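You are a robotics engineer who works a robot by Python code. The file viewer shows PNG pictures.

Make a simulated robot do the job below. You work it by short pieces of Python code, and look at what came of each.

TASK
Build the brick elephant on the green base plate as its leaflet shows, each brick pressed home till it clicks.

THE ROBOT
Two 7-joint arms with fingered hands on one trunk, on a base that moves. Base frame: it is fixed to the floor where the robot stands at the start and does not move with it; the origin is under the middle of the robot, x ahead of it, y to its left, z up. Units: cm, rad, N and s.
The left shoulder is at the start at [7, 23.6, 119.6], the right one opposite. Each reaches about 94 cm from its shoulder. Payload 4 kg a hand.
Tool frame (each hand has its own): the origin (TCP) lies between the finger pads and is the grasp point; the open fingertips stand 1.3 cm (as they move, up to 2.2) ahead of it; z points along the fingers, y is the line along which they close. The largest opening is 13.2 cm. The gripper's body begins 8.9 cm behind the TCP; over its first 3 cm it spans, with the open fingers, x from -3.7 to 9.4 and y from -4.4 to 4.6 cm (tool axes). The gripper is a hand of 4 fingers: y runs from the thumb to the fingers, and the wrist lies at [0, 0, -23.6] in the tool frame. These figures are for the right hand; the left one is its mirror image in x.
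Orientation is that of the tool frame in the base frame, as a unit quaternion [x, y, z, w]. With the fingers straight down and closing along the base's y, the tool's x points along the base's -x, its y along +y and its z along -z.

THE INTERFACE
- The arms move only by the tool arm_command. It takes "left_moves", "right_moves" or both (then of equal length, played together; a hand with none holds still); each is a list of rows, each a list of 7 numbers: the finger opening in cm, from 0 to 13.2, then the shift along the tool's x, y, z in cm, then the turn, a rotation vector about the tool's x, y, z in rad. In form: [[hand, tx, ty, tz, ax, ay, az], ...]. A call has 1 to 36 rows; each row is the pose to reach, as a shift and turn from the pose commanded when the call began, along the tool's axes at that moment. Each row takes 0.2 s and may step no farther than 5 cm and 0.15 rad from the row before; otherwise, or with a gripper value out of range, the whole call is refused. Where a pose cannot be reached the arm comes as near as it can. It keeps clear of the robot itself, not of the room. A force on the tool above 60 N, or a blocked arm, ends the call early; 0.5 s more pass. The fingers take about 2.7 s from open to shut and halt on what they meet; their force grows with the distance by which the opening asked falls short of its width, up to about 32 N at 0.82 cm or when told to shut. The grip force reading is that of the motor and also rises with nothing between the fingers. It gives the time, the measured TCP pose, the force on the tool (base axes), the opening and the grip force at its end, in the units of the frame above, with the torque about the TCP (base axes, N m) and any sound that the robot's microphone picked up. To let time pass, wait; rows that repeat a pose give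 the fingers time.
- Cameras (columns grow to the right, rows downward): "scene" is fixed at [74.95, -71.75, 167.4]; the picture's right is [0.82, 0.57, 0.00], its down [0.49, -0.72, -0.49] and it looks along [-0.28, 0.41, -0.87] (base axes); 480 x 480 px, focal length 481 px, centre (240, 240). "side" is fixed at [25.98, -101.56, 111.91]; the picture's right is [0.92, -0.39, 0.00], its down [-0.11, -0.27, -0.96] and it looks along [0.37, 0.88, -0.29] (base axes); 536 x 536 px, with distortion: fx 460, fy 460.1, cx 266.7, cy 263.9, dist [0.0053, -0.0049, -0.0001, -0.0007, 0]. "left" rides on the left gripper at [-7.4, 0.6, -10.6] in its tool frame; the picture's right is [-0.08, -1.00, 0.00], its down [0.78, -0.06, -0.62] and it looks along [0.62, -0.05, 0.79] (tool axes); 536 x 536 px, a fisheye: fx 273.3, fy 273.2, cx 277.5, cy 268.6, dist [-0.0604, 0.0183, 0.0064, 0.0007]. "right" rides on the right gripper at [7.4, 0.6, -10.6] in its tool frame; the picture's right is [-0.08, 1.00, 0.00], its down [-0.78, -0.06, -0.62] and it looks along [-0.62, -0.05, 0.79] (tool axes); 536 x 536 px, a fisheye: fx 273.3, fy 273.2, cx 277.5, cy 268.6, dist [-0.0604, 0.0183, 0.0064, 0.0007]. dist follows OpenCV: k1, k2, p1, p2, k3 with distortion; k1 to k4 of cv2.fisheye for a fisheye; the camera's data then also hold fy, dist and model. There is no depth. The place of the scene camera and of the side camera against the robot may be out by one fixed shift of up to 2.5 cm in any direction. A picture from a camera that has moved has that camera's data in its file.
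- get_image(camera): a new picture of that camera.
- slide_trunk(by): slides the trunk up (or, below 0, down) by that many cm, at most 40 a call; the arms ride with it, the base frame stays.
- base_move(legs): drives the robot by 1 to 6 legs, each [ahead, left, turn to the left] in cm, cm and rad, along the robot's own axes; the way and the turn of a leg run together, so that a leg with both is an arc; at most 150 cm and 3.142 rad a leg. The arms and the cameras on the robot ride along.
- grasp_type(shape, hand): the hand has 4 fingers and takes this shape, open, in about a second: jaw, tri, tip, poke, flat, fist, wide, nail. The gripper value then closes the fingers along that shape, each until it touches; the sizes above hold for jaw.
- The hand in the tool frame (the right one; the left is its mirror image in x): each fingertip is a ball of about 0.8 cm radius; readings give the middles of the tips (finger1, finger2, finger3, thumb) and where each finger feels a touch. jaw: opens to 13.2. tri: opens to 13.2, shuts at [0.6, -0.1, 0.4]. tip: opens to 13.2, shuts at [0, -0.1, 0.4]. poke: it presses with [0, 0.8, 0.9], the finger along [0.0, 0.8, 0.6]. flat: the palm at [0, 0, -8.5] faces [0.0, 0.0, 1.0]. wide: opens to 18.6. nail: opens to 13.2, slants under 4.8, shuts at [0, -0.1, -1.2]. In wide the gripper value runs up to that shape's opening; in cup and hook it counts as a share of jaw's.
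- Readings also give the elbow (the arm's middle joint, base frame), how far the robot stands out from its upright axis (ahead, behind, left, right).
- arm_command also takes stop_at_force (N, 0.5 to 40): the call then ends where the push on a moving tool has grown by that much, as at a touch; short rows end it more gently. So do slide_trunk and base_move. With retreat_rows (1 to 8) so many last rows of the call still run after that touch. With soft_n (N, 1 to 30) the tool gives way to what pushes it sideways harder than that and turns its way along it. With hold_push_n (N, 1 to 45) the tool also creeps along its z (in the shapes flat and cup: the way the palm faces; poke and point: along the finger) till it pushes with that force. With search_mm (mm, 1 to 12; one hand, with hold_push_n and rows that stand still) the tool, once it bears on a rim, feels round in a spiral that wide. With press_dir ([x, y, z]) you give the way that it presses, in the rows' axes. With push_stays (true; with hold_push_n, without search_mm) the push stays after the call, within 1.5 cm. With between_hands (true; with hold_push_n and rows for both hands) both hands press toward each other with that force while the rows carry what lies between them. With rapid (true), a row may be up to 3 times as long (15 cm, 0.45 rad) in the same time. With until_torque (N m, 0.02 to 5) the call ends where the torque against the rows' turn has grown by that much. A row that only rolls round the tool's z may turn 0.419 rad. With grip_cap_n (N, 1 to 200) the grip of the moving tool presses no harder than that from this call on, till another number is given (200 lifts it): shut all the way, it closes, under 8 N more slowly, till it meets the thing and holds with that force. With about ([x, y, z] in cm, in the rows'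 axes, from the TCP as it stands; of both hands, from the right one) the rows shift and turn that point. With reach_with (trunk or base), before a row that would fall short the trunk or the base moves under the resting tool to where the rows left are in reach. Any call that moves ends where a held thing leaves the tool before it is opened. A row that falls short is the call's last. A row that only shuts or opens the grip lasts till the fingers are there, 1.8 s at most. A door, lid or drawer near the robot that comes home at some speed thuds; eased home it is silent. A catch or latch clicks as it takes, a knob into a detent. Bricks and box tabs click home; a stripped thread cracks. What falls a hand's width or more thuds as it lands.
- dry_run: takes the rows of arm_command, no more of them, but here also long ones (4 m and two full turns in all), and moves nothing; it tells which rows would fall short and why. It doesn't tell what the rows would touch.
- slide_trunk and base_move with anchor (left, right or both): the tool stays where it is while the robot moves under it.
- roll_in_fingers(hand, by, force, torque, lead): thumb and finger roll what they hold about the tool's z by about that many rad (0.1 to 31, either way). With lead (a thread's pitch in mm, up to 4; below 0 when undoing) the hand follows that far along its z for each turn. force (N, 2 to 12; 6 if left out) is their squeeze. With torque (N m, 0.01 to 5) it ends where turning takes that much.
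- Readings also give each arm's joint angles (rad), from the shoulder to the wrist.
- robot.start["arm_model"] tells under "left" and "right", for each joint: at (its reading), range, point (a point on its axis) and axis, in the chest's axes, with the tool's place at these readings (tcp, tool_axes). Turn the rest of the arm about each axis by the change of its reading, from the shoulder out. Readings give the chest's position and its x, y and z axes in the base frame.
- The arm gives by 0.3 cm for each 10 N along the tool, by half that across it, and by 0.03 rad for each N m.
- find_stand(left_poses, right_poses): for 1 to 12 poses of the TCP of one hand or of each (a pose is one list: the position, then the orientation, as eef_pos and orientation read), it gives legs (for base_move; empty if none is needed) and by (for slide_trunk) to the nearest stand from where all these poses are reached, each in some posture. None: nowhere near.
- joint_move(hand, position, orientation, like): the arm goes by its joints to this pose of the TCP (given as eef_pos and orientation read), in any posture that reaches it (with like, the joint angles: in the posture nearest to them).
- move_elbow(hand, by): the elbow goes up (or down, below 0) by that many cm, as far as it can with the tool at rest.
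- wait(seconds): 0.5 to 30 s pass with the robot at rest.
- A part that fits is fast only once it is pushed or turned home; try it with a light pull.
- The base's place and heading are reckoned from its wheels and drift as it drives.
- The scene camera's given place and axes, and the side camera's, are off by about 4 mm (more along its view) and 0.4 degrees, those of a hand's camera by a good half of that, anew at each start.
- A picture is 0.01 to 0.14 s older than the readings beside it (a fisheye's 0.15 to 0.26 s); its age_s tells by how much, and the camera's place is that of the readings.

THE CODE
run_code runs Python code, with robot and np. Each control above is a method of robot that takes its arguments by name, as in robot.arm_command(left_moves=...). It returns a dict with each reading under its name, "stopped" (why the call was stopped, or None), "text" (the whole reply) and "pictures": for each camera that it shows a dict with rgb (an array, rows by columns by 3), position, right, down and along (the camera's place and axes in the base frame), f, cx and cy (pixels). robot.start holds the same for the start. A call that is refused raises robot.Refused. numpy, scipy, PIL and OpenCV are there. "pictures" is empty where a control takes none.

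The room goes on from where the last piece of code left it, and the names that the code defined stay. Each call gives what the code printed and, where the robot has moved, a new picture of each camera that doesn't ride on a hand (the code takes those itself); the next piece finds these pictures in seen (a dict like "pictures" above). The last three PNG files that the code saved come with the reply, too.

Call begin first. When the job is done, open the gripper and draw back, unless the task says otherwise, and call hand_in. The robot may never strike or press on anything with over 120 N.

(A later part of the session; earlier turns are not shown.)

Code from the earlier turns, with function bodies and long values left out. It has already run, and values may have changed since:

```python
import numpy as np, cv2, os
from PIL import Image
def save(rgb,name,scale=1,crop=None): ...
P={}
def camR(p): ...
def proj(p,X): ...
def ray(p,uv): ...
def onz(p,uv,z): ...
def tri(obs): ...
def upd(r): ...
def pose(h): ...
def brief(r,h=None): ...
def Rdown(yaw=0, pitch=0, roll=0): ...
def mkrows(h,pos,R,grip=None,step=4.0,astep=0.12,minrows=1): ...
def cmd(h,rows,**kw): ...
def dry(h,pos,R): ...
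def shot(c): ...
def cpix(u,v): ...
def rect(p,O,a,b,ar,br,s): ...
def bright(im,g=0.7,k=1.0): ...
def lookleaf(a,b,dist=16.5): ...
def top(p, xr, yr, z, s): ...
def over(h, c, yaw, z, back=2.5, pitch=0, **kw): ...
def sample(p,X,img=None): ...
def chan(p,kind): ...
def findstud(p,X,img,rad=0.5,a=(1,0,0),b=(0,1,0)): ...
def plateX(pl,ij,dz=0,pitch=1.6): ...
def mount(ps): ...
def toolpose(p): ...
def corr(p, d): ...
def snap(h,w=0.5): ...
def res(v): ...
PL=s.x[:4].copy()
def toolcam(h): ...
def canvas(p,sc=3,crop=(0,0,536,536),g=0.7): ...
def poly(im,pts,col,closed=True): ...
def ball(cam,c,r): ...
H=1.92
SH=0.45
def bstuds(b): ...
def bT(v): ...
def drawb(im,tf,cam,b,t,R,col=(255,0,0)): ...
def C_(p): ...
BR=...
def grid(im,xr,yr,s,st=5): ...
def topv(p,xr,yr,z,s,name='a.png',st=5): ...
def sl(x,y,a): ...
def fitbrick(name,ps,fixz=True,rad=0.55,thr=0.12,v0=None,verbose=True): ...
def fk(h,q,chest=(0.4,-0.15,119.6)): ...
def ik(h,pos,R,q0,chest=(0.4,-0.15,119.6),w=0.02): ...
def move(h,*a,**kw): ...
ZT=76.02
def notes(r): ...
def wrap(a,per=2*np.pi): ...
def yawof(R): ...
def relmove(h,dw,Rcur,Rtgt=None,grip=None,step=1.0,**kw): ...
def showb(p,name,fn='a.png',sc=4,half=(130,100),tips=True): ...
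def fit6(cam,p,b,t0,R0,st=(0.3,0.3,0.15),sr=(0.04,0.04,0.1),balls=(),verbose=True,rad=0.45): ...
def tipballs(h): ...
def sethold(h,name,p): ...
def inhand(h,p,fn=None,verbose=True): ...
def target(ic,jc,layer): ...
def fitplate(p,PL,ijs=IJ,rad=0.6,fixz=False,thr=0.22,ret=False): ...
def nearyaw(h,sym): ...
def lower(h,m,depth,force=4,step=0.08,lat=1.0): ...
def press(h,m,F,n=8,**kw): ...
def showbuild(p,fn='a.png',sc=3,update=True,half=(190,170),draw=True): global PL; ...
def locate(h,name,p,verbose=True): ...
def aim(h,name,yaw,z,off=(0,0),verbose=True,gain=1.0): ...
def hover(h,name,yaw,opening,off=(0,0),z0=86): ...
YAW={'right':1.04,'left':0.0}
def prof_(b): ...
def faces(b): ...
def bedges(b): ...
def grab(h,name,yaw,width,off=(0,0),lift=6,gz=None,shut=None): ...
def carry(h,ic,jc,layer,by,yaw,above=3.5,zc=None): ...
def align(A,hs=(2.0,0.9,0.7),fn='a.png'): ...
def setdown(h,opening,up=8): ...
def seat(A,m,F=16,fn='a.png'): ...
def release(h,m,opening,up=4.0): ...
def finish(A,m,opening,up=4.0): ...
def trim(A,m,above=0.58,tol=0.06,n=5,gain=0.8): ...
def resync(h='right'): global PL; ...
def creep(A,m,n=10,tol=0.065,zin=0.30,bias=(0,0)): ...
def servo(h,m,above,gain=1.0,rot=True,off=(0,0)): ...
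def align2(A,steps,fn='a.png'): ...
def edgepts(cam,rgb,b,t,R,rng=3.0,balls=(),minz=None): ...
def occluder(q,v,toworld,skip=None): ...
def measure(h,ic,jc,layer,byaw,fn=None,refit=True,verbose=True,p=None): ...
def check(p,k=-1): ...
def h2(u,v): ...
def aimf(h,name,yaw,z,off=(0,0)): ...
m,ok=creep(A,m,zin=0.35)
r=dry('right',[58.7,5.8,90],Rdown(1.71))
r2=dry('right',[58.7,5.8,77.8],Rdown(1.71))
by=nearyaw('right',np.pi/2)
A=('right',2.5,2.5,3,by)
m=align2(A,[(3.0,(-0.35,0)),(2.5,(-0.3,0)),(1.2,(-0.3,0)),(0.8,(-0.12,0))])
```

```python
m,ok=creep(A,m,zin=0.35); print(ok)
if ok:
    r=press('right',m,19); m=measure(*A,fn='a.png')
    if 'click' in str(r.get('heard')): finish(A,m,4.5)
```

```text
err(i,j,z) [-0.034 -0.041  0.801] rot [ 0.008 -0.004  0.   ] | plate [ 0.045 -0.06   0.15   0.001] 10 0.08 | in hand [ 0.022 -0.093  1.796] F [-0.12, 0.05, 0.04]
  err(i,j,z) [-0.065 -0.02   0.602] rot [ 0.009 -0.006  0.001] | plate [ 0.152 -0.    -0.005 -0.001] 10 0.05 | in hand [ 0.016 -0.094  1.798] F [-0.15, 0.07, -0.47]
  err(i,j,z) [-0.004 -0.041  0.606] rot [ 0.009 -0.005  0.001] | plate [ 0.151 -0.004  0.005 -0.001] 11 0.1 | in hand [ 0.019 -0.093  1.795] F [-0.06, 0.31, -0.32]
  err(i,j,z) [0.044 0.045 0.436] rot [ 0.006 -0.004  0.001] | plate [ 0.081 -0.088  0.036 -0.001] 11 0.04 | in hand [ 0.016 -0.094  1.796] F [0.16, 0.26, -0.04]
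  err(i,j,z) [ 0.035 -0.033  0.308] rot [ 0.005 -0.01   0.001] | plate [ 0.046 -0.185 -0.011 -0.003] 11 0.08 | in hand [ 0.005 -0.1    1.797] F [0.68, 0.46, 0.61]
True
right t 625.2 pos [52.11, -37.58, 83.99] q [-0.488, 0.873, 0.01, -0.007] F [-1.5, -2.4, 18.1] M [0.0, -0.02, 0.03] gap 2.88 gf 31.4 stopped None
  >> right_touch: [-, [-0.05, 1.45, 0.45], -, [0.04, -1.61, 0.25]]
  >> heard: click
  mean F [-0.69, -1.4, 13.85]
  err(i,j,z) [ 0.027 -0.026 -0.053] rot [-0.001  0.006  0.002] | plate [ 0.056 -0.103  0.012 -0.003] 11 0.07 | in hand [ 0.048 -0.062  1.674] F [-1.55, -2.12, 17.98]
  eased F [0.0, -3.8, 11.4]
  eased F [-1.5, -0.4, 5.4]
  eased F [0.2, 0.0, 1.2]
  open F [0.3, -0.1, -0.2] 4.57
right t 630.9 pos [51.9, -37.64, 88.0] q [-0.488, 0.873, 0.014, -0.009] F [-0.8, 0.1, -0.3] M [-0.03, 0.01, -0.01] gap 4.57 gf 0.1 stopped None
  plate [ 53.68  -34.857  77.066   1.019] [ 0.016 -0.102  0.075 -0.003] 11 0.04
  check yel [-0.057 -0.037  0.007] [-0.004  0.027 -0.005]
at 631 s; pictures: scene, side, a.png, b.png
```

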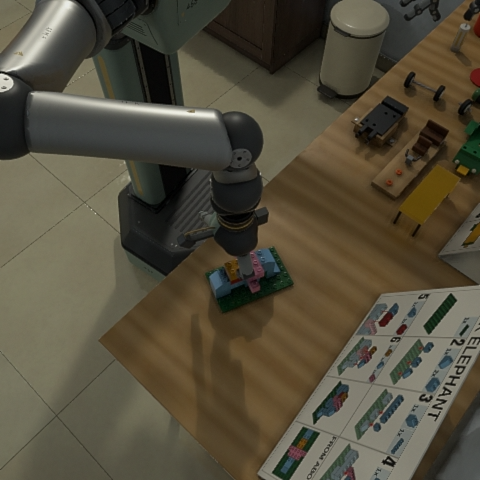

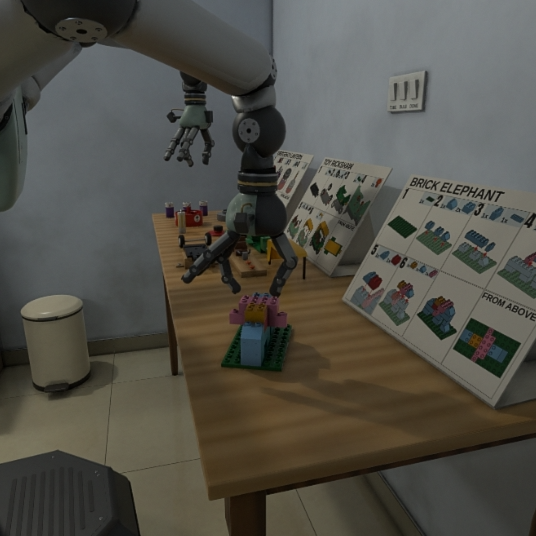

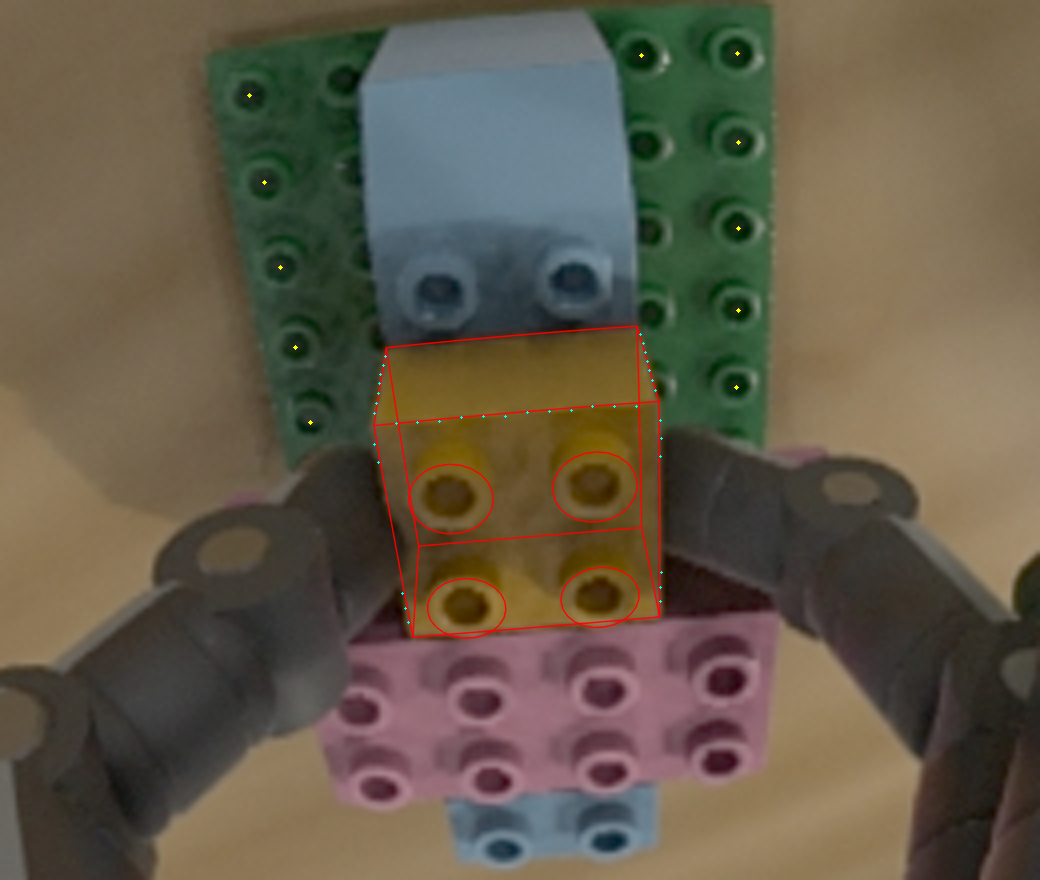

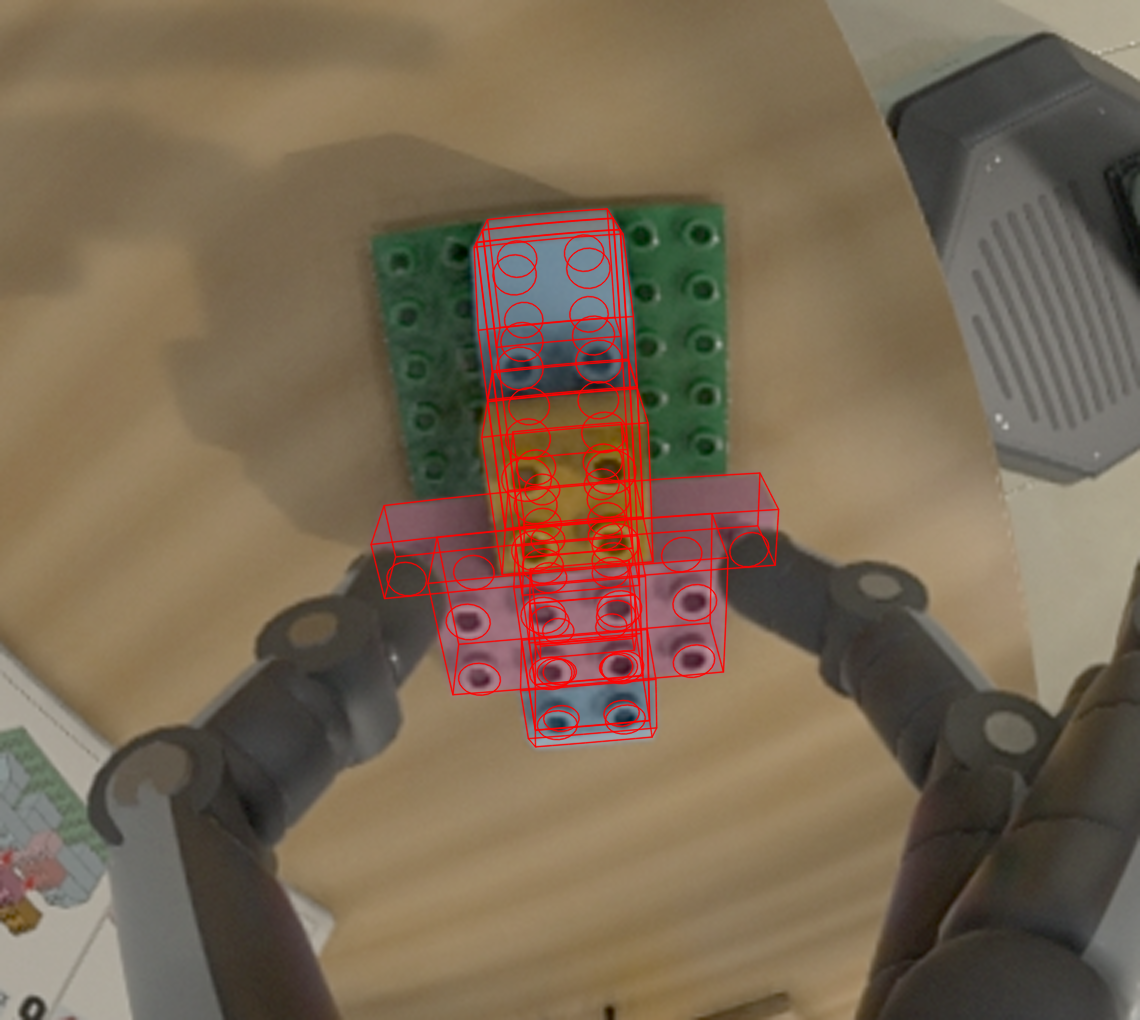

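```python
move('right',pose('right')[0]+[0,0,5],Rdown(1.02),grip=13)
yaw=PL[3]+np.pi/2
move('right',[58,-37,93],Rdown(yaw)); YAW['right']=yaw
over('right',PL,yaw,92,-7.6)
pt_=snap('right'); q=C_(pt_); v,o,e=fitplate(q,PL); print(v,len(o),e)
ei=np.array([np.cos(v[3]),np.sin(v[3]),0]); ej=np.array([-np.sin(v[3]),np.cos(v[3]),0])
over('right',PL,yaw,92,7.4)
pt_=snap('right'); q=C_(pt_)
save(bright(rect(q,[v[0],v[1],82],ei,ej,(-11,11),(-7,7),45)),'b.png')
over('right',PL,yaw,92,-6)
over('right',PL,yaw,86,-8.5,0.25)
ps=snap('right'); q=C_(ps); v,o,e=fitplate(q,PL); print(v,len(o),e)
save(bright(np.rot90(ps['rgb'],2)),'a.png',3,(80,170,440,450))
im=bright(rect(q,v[:3]-ej*1.58-[0,0,SH],ei,[0,0,1],(-10,10),(-3,10),50))
for k in range(5):
    y=int((10-k*H)*50); cv2.line(im,(0,y),(70,y),(255,0,0),1); cv2.line(im,(930,y),(1000,y),(255,0,0),1)
for k in range(11):
    x=int((10+(k-5)*1.6)*50); cv2.line(im,(x,0),(x,30),(255,0,0),1)
save(im,'c.png')
```

```text
right t 632.2 pos [51.96, -37.62, 92.91] q [-0.488, 0.873, -0.001, -0.001] F [0.0, 0.2, -0.2] M [0.0, 0.01, -0.01] gap 7.62 gf 0.1 stopped None
right t 635.6 pos [57.93, -36.86, 92.99] q [0.963, -0.271, -0.001, -0.002] F [-0.6, 0.4, -0.1] M [0.01, 0.02, 0.01] gap 12.91 gf 0.1 stopped None
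right t 636.4 pos [60.17, -38.99, 92.16] q [0.962, -0.273, 0.002, 0.002] F [0.3, 0.7, -0.5] M [0.0, 0.02, 0.01] gap 12.91 gf 0.0 stopped None
[ 53.597 -34.875  77.061   1.02 ] 8 0.05205522550910757
right t 638.2 pos [47.22, -31.02, 92.39] q [0.962, -0.273, 0.005, 0.003] F [0.1, 0.0, 0.2] M [0.02, -0.01, 0.0] gap 12.91 gf 0.0 stopped None
right t 640.6 pos [58.82, -37.79, 91.71] q [0.962, -0.272, -0.002, 0.003] F [-0.1, -0.1, 0.0] M [0.01, 0.01, 0.01] gap 12.91 gf 0.0 stopped None
right t 642.3 pos [60.92, -39.42, 86.06] q [0.955, -0.27, -0.119, -0.035] F [0.3, 0.0, 1.1] M [0.0, 0.01, -0.01] gap 12.91 gf 0.0 stopped None
[ 53.687 -34.947  77.111   1.022] 16 0.0814676345382992
at 643 s; pictures: scene, side, b.png, a.png, c.png
```

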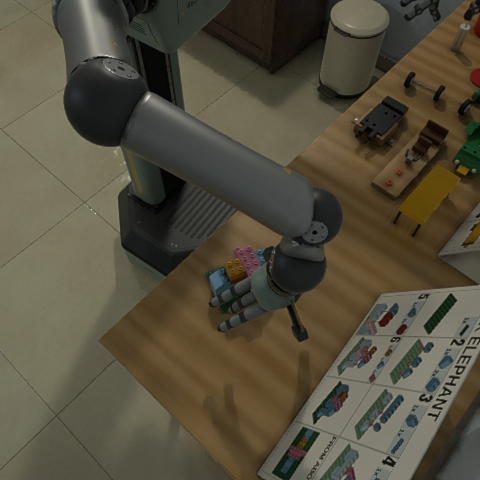

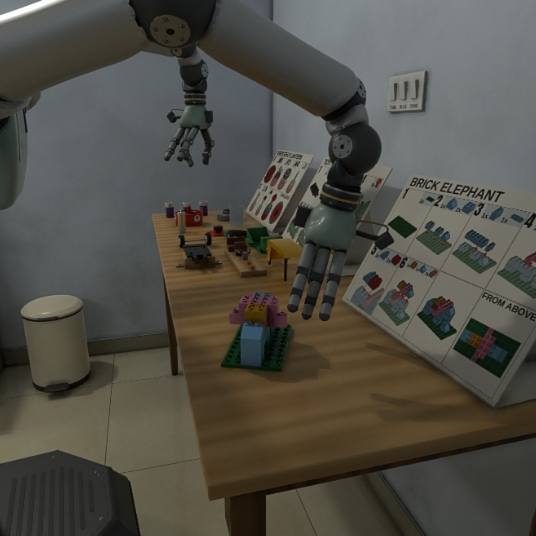

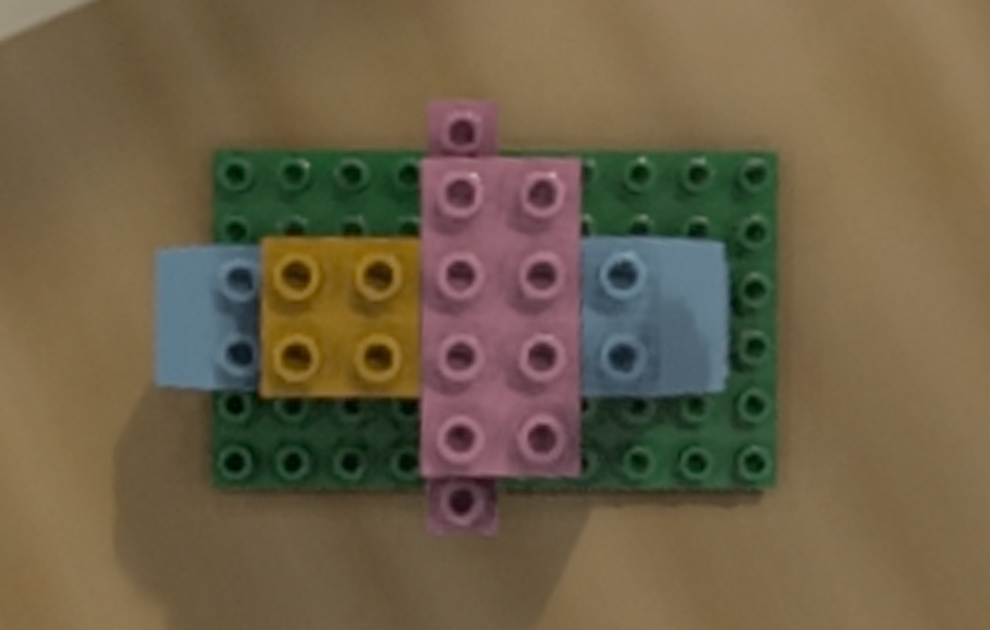

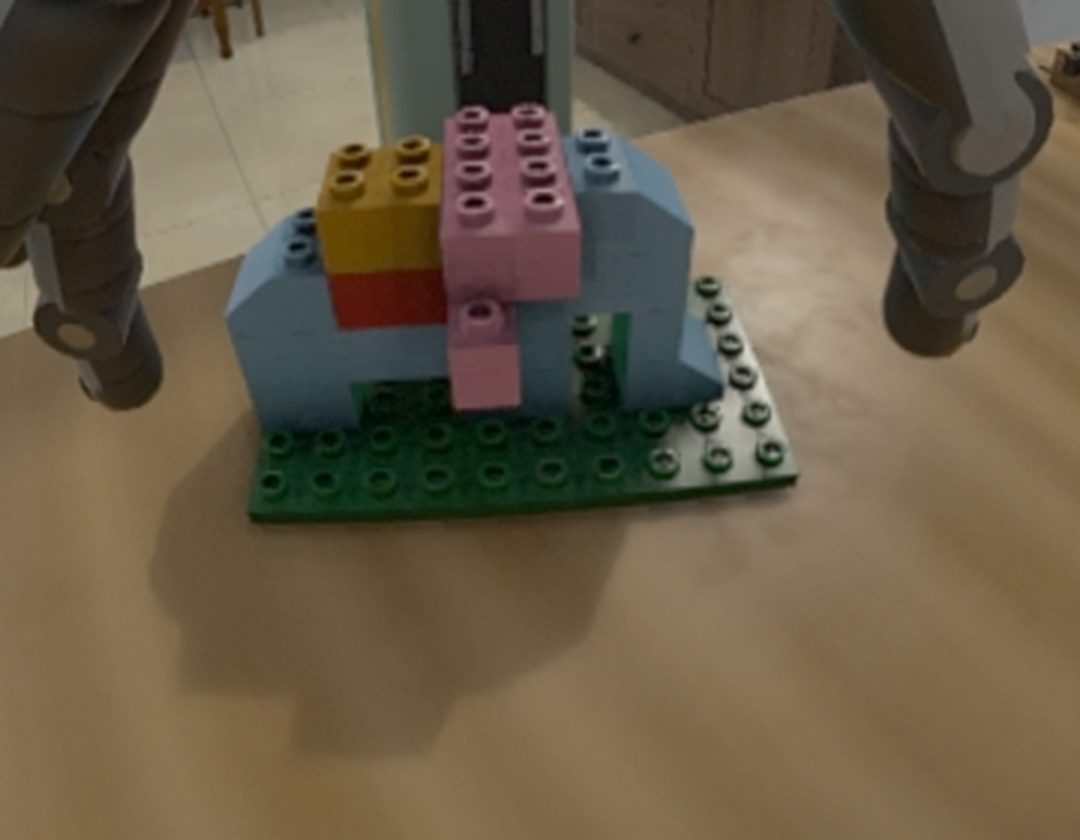

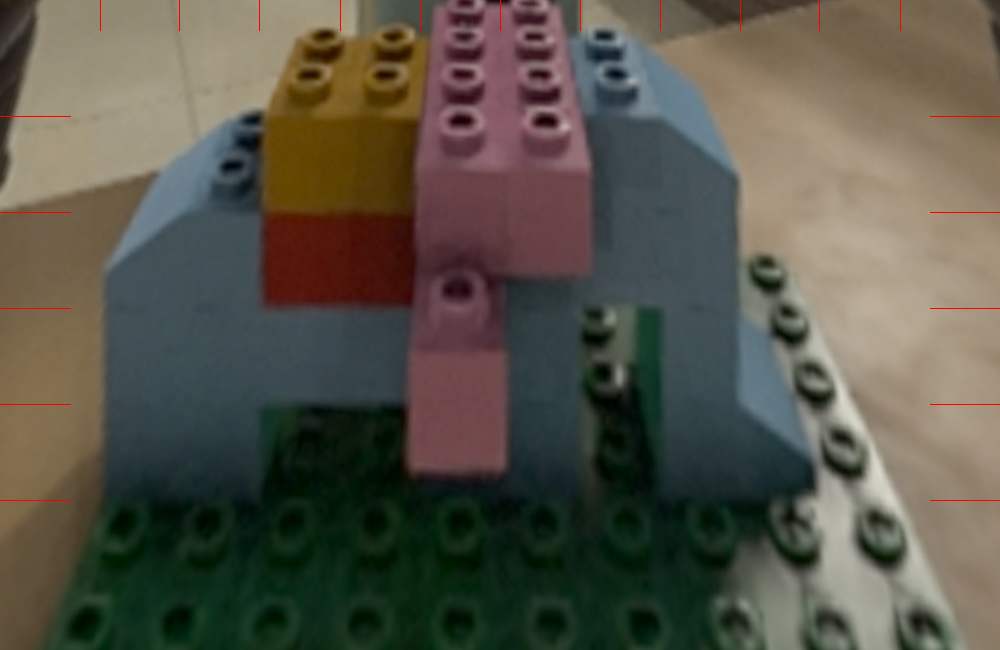

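```python
move('right',[61,-39.5,98],Rdown(yaw))
move('right',[60,-50,104],Rdown(1.2))
r=upd(robot.base_move(legs=[[-12,0,0]])); print(r['robot x, y, heading'],r['stopped']); brief(r); notes(r)
r=upd(robot.wait(seconds=2)); notes(r)
a=shot('scene'); b=shot('side')
save(bright(np.hstack([P['scene']['rgb'][0:330,250:480],a['rgb'][0:330,250:480]])),'a.png',2.6)
save(bright(np.hstack([P['side']['rgb'][150:400,140:400],b['rgb'][150:400,140:400]])),'b.png',2.4)
```

```text
right t 643.9 pos [61.09, -39.91, 98.18] q [0.962, -0.274, -0.002, 0.0] F [0.0, -0.4, -0.1] M [0.02, 0.01, -0.01] gap 12.91 gf 0.1 stopped None
right t 646.5 pos [60.02, -49.06, 103.57] q [-0.588, 0.809, -0.001, 0.003] F [-0.5, -0.5, -0.7] M [-0.02, 0.02, 0.01] gap 12.91 gf 0.1 stopped None
  >> right hand out of reach, approached as far as the arm can: row 12 (row 12: joint 3, 5 at its end (1 is at the shoulder); short by 0.6 cm and 0.052 rad)
[-5.86, -0.31, 0.002] None
left t 648.4 pos [49.06, 29.53, 102.74] q [0.893, -0.451, 0.001, 0.001] F [-0.1, 0.4, 0.2] M [-0.03, 0.0, -0.01] gap 4.8 gf 0.0 stopped None
right t 648.4 pos [48.12, -49.01, 103.38] q [-0.59, 0.807, -0.001, 0.002] F [-0.5, 0.6, 0.1] M [-0.01, 0.03, 0.01] gap 12.91 gf 0.0 stopped None
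at 650 s; pictures: scene, side, a.png, b.png
```

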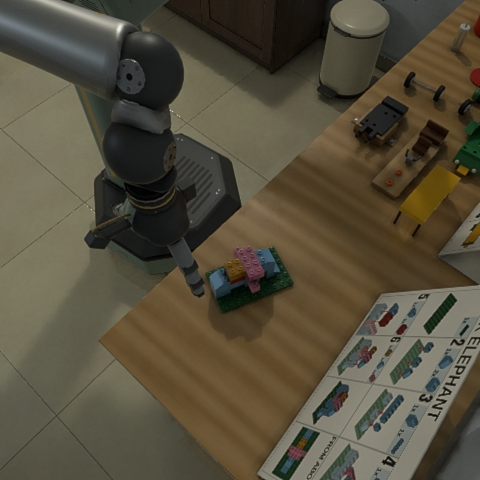

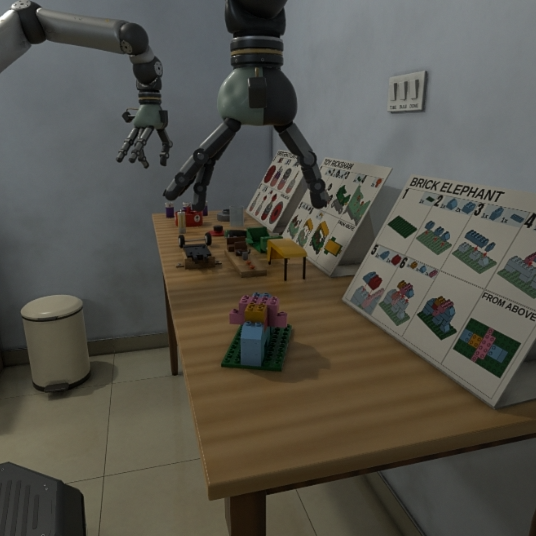

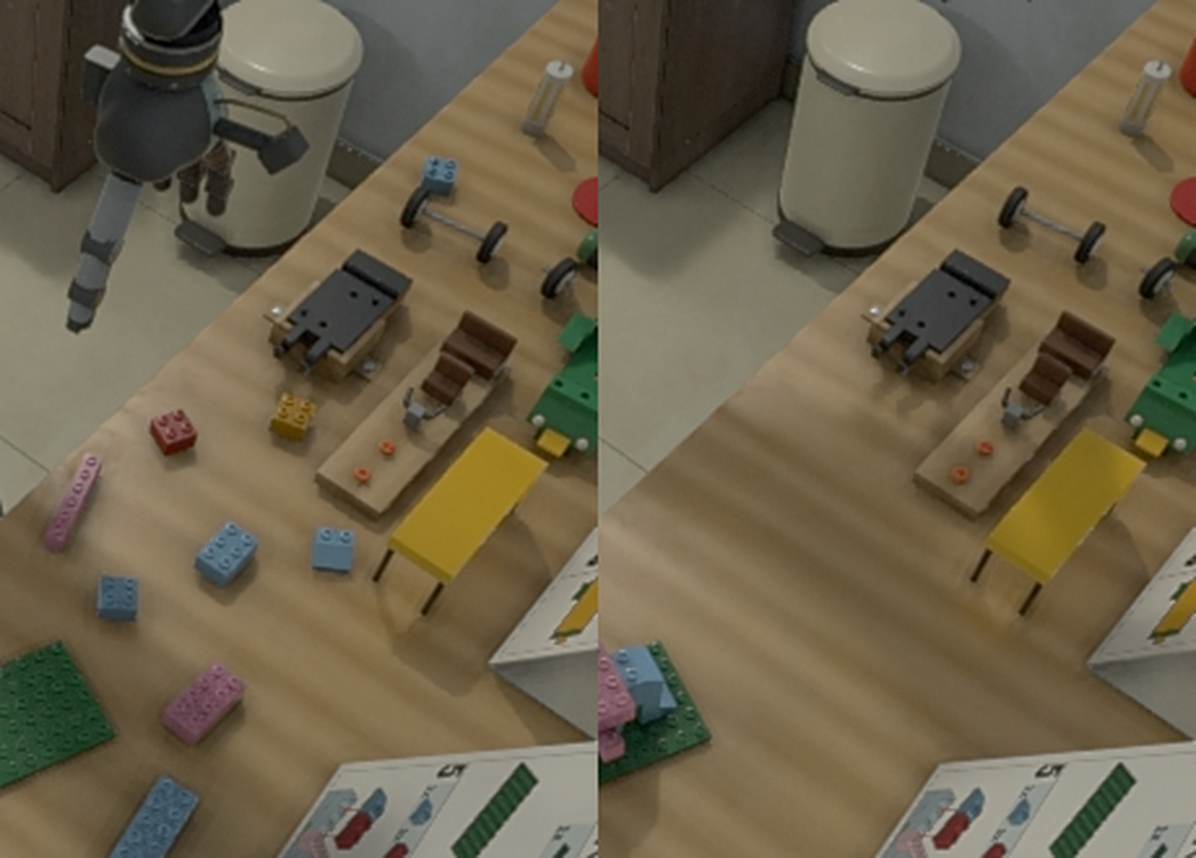

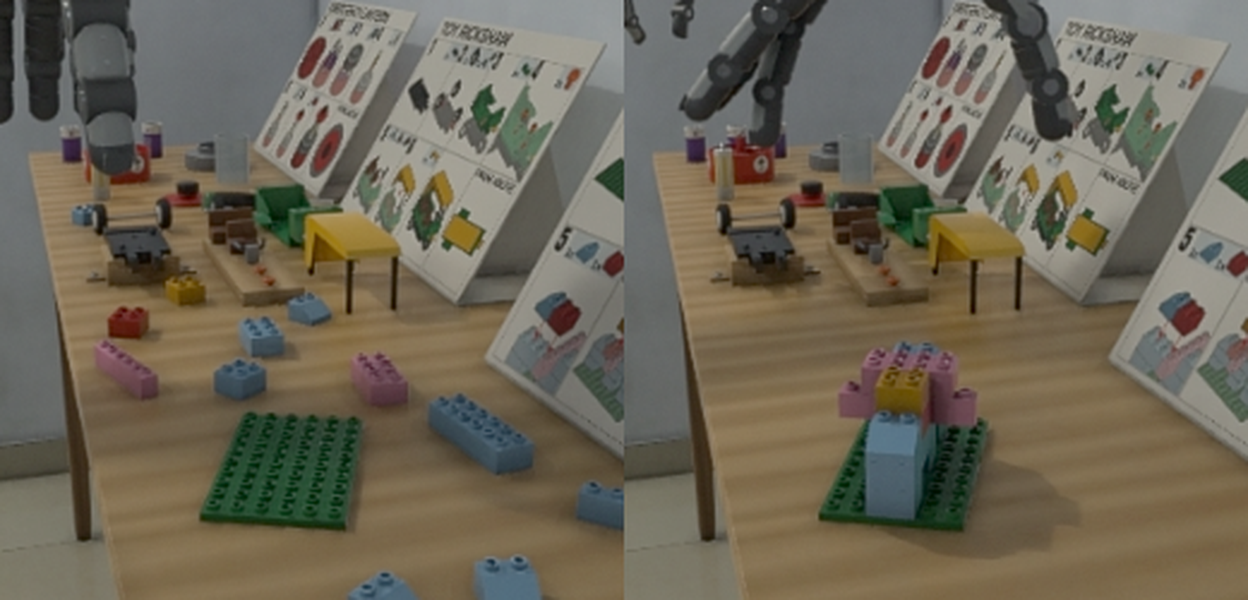

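Request:
hand_in()

```text
Handed in.
```

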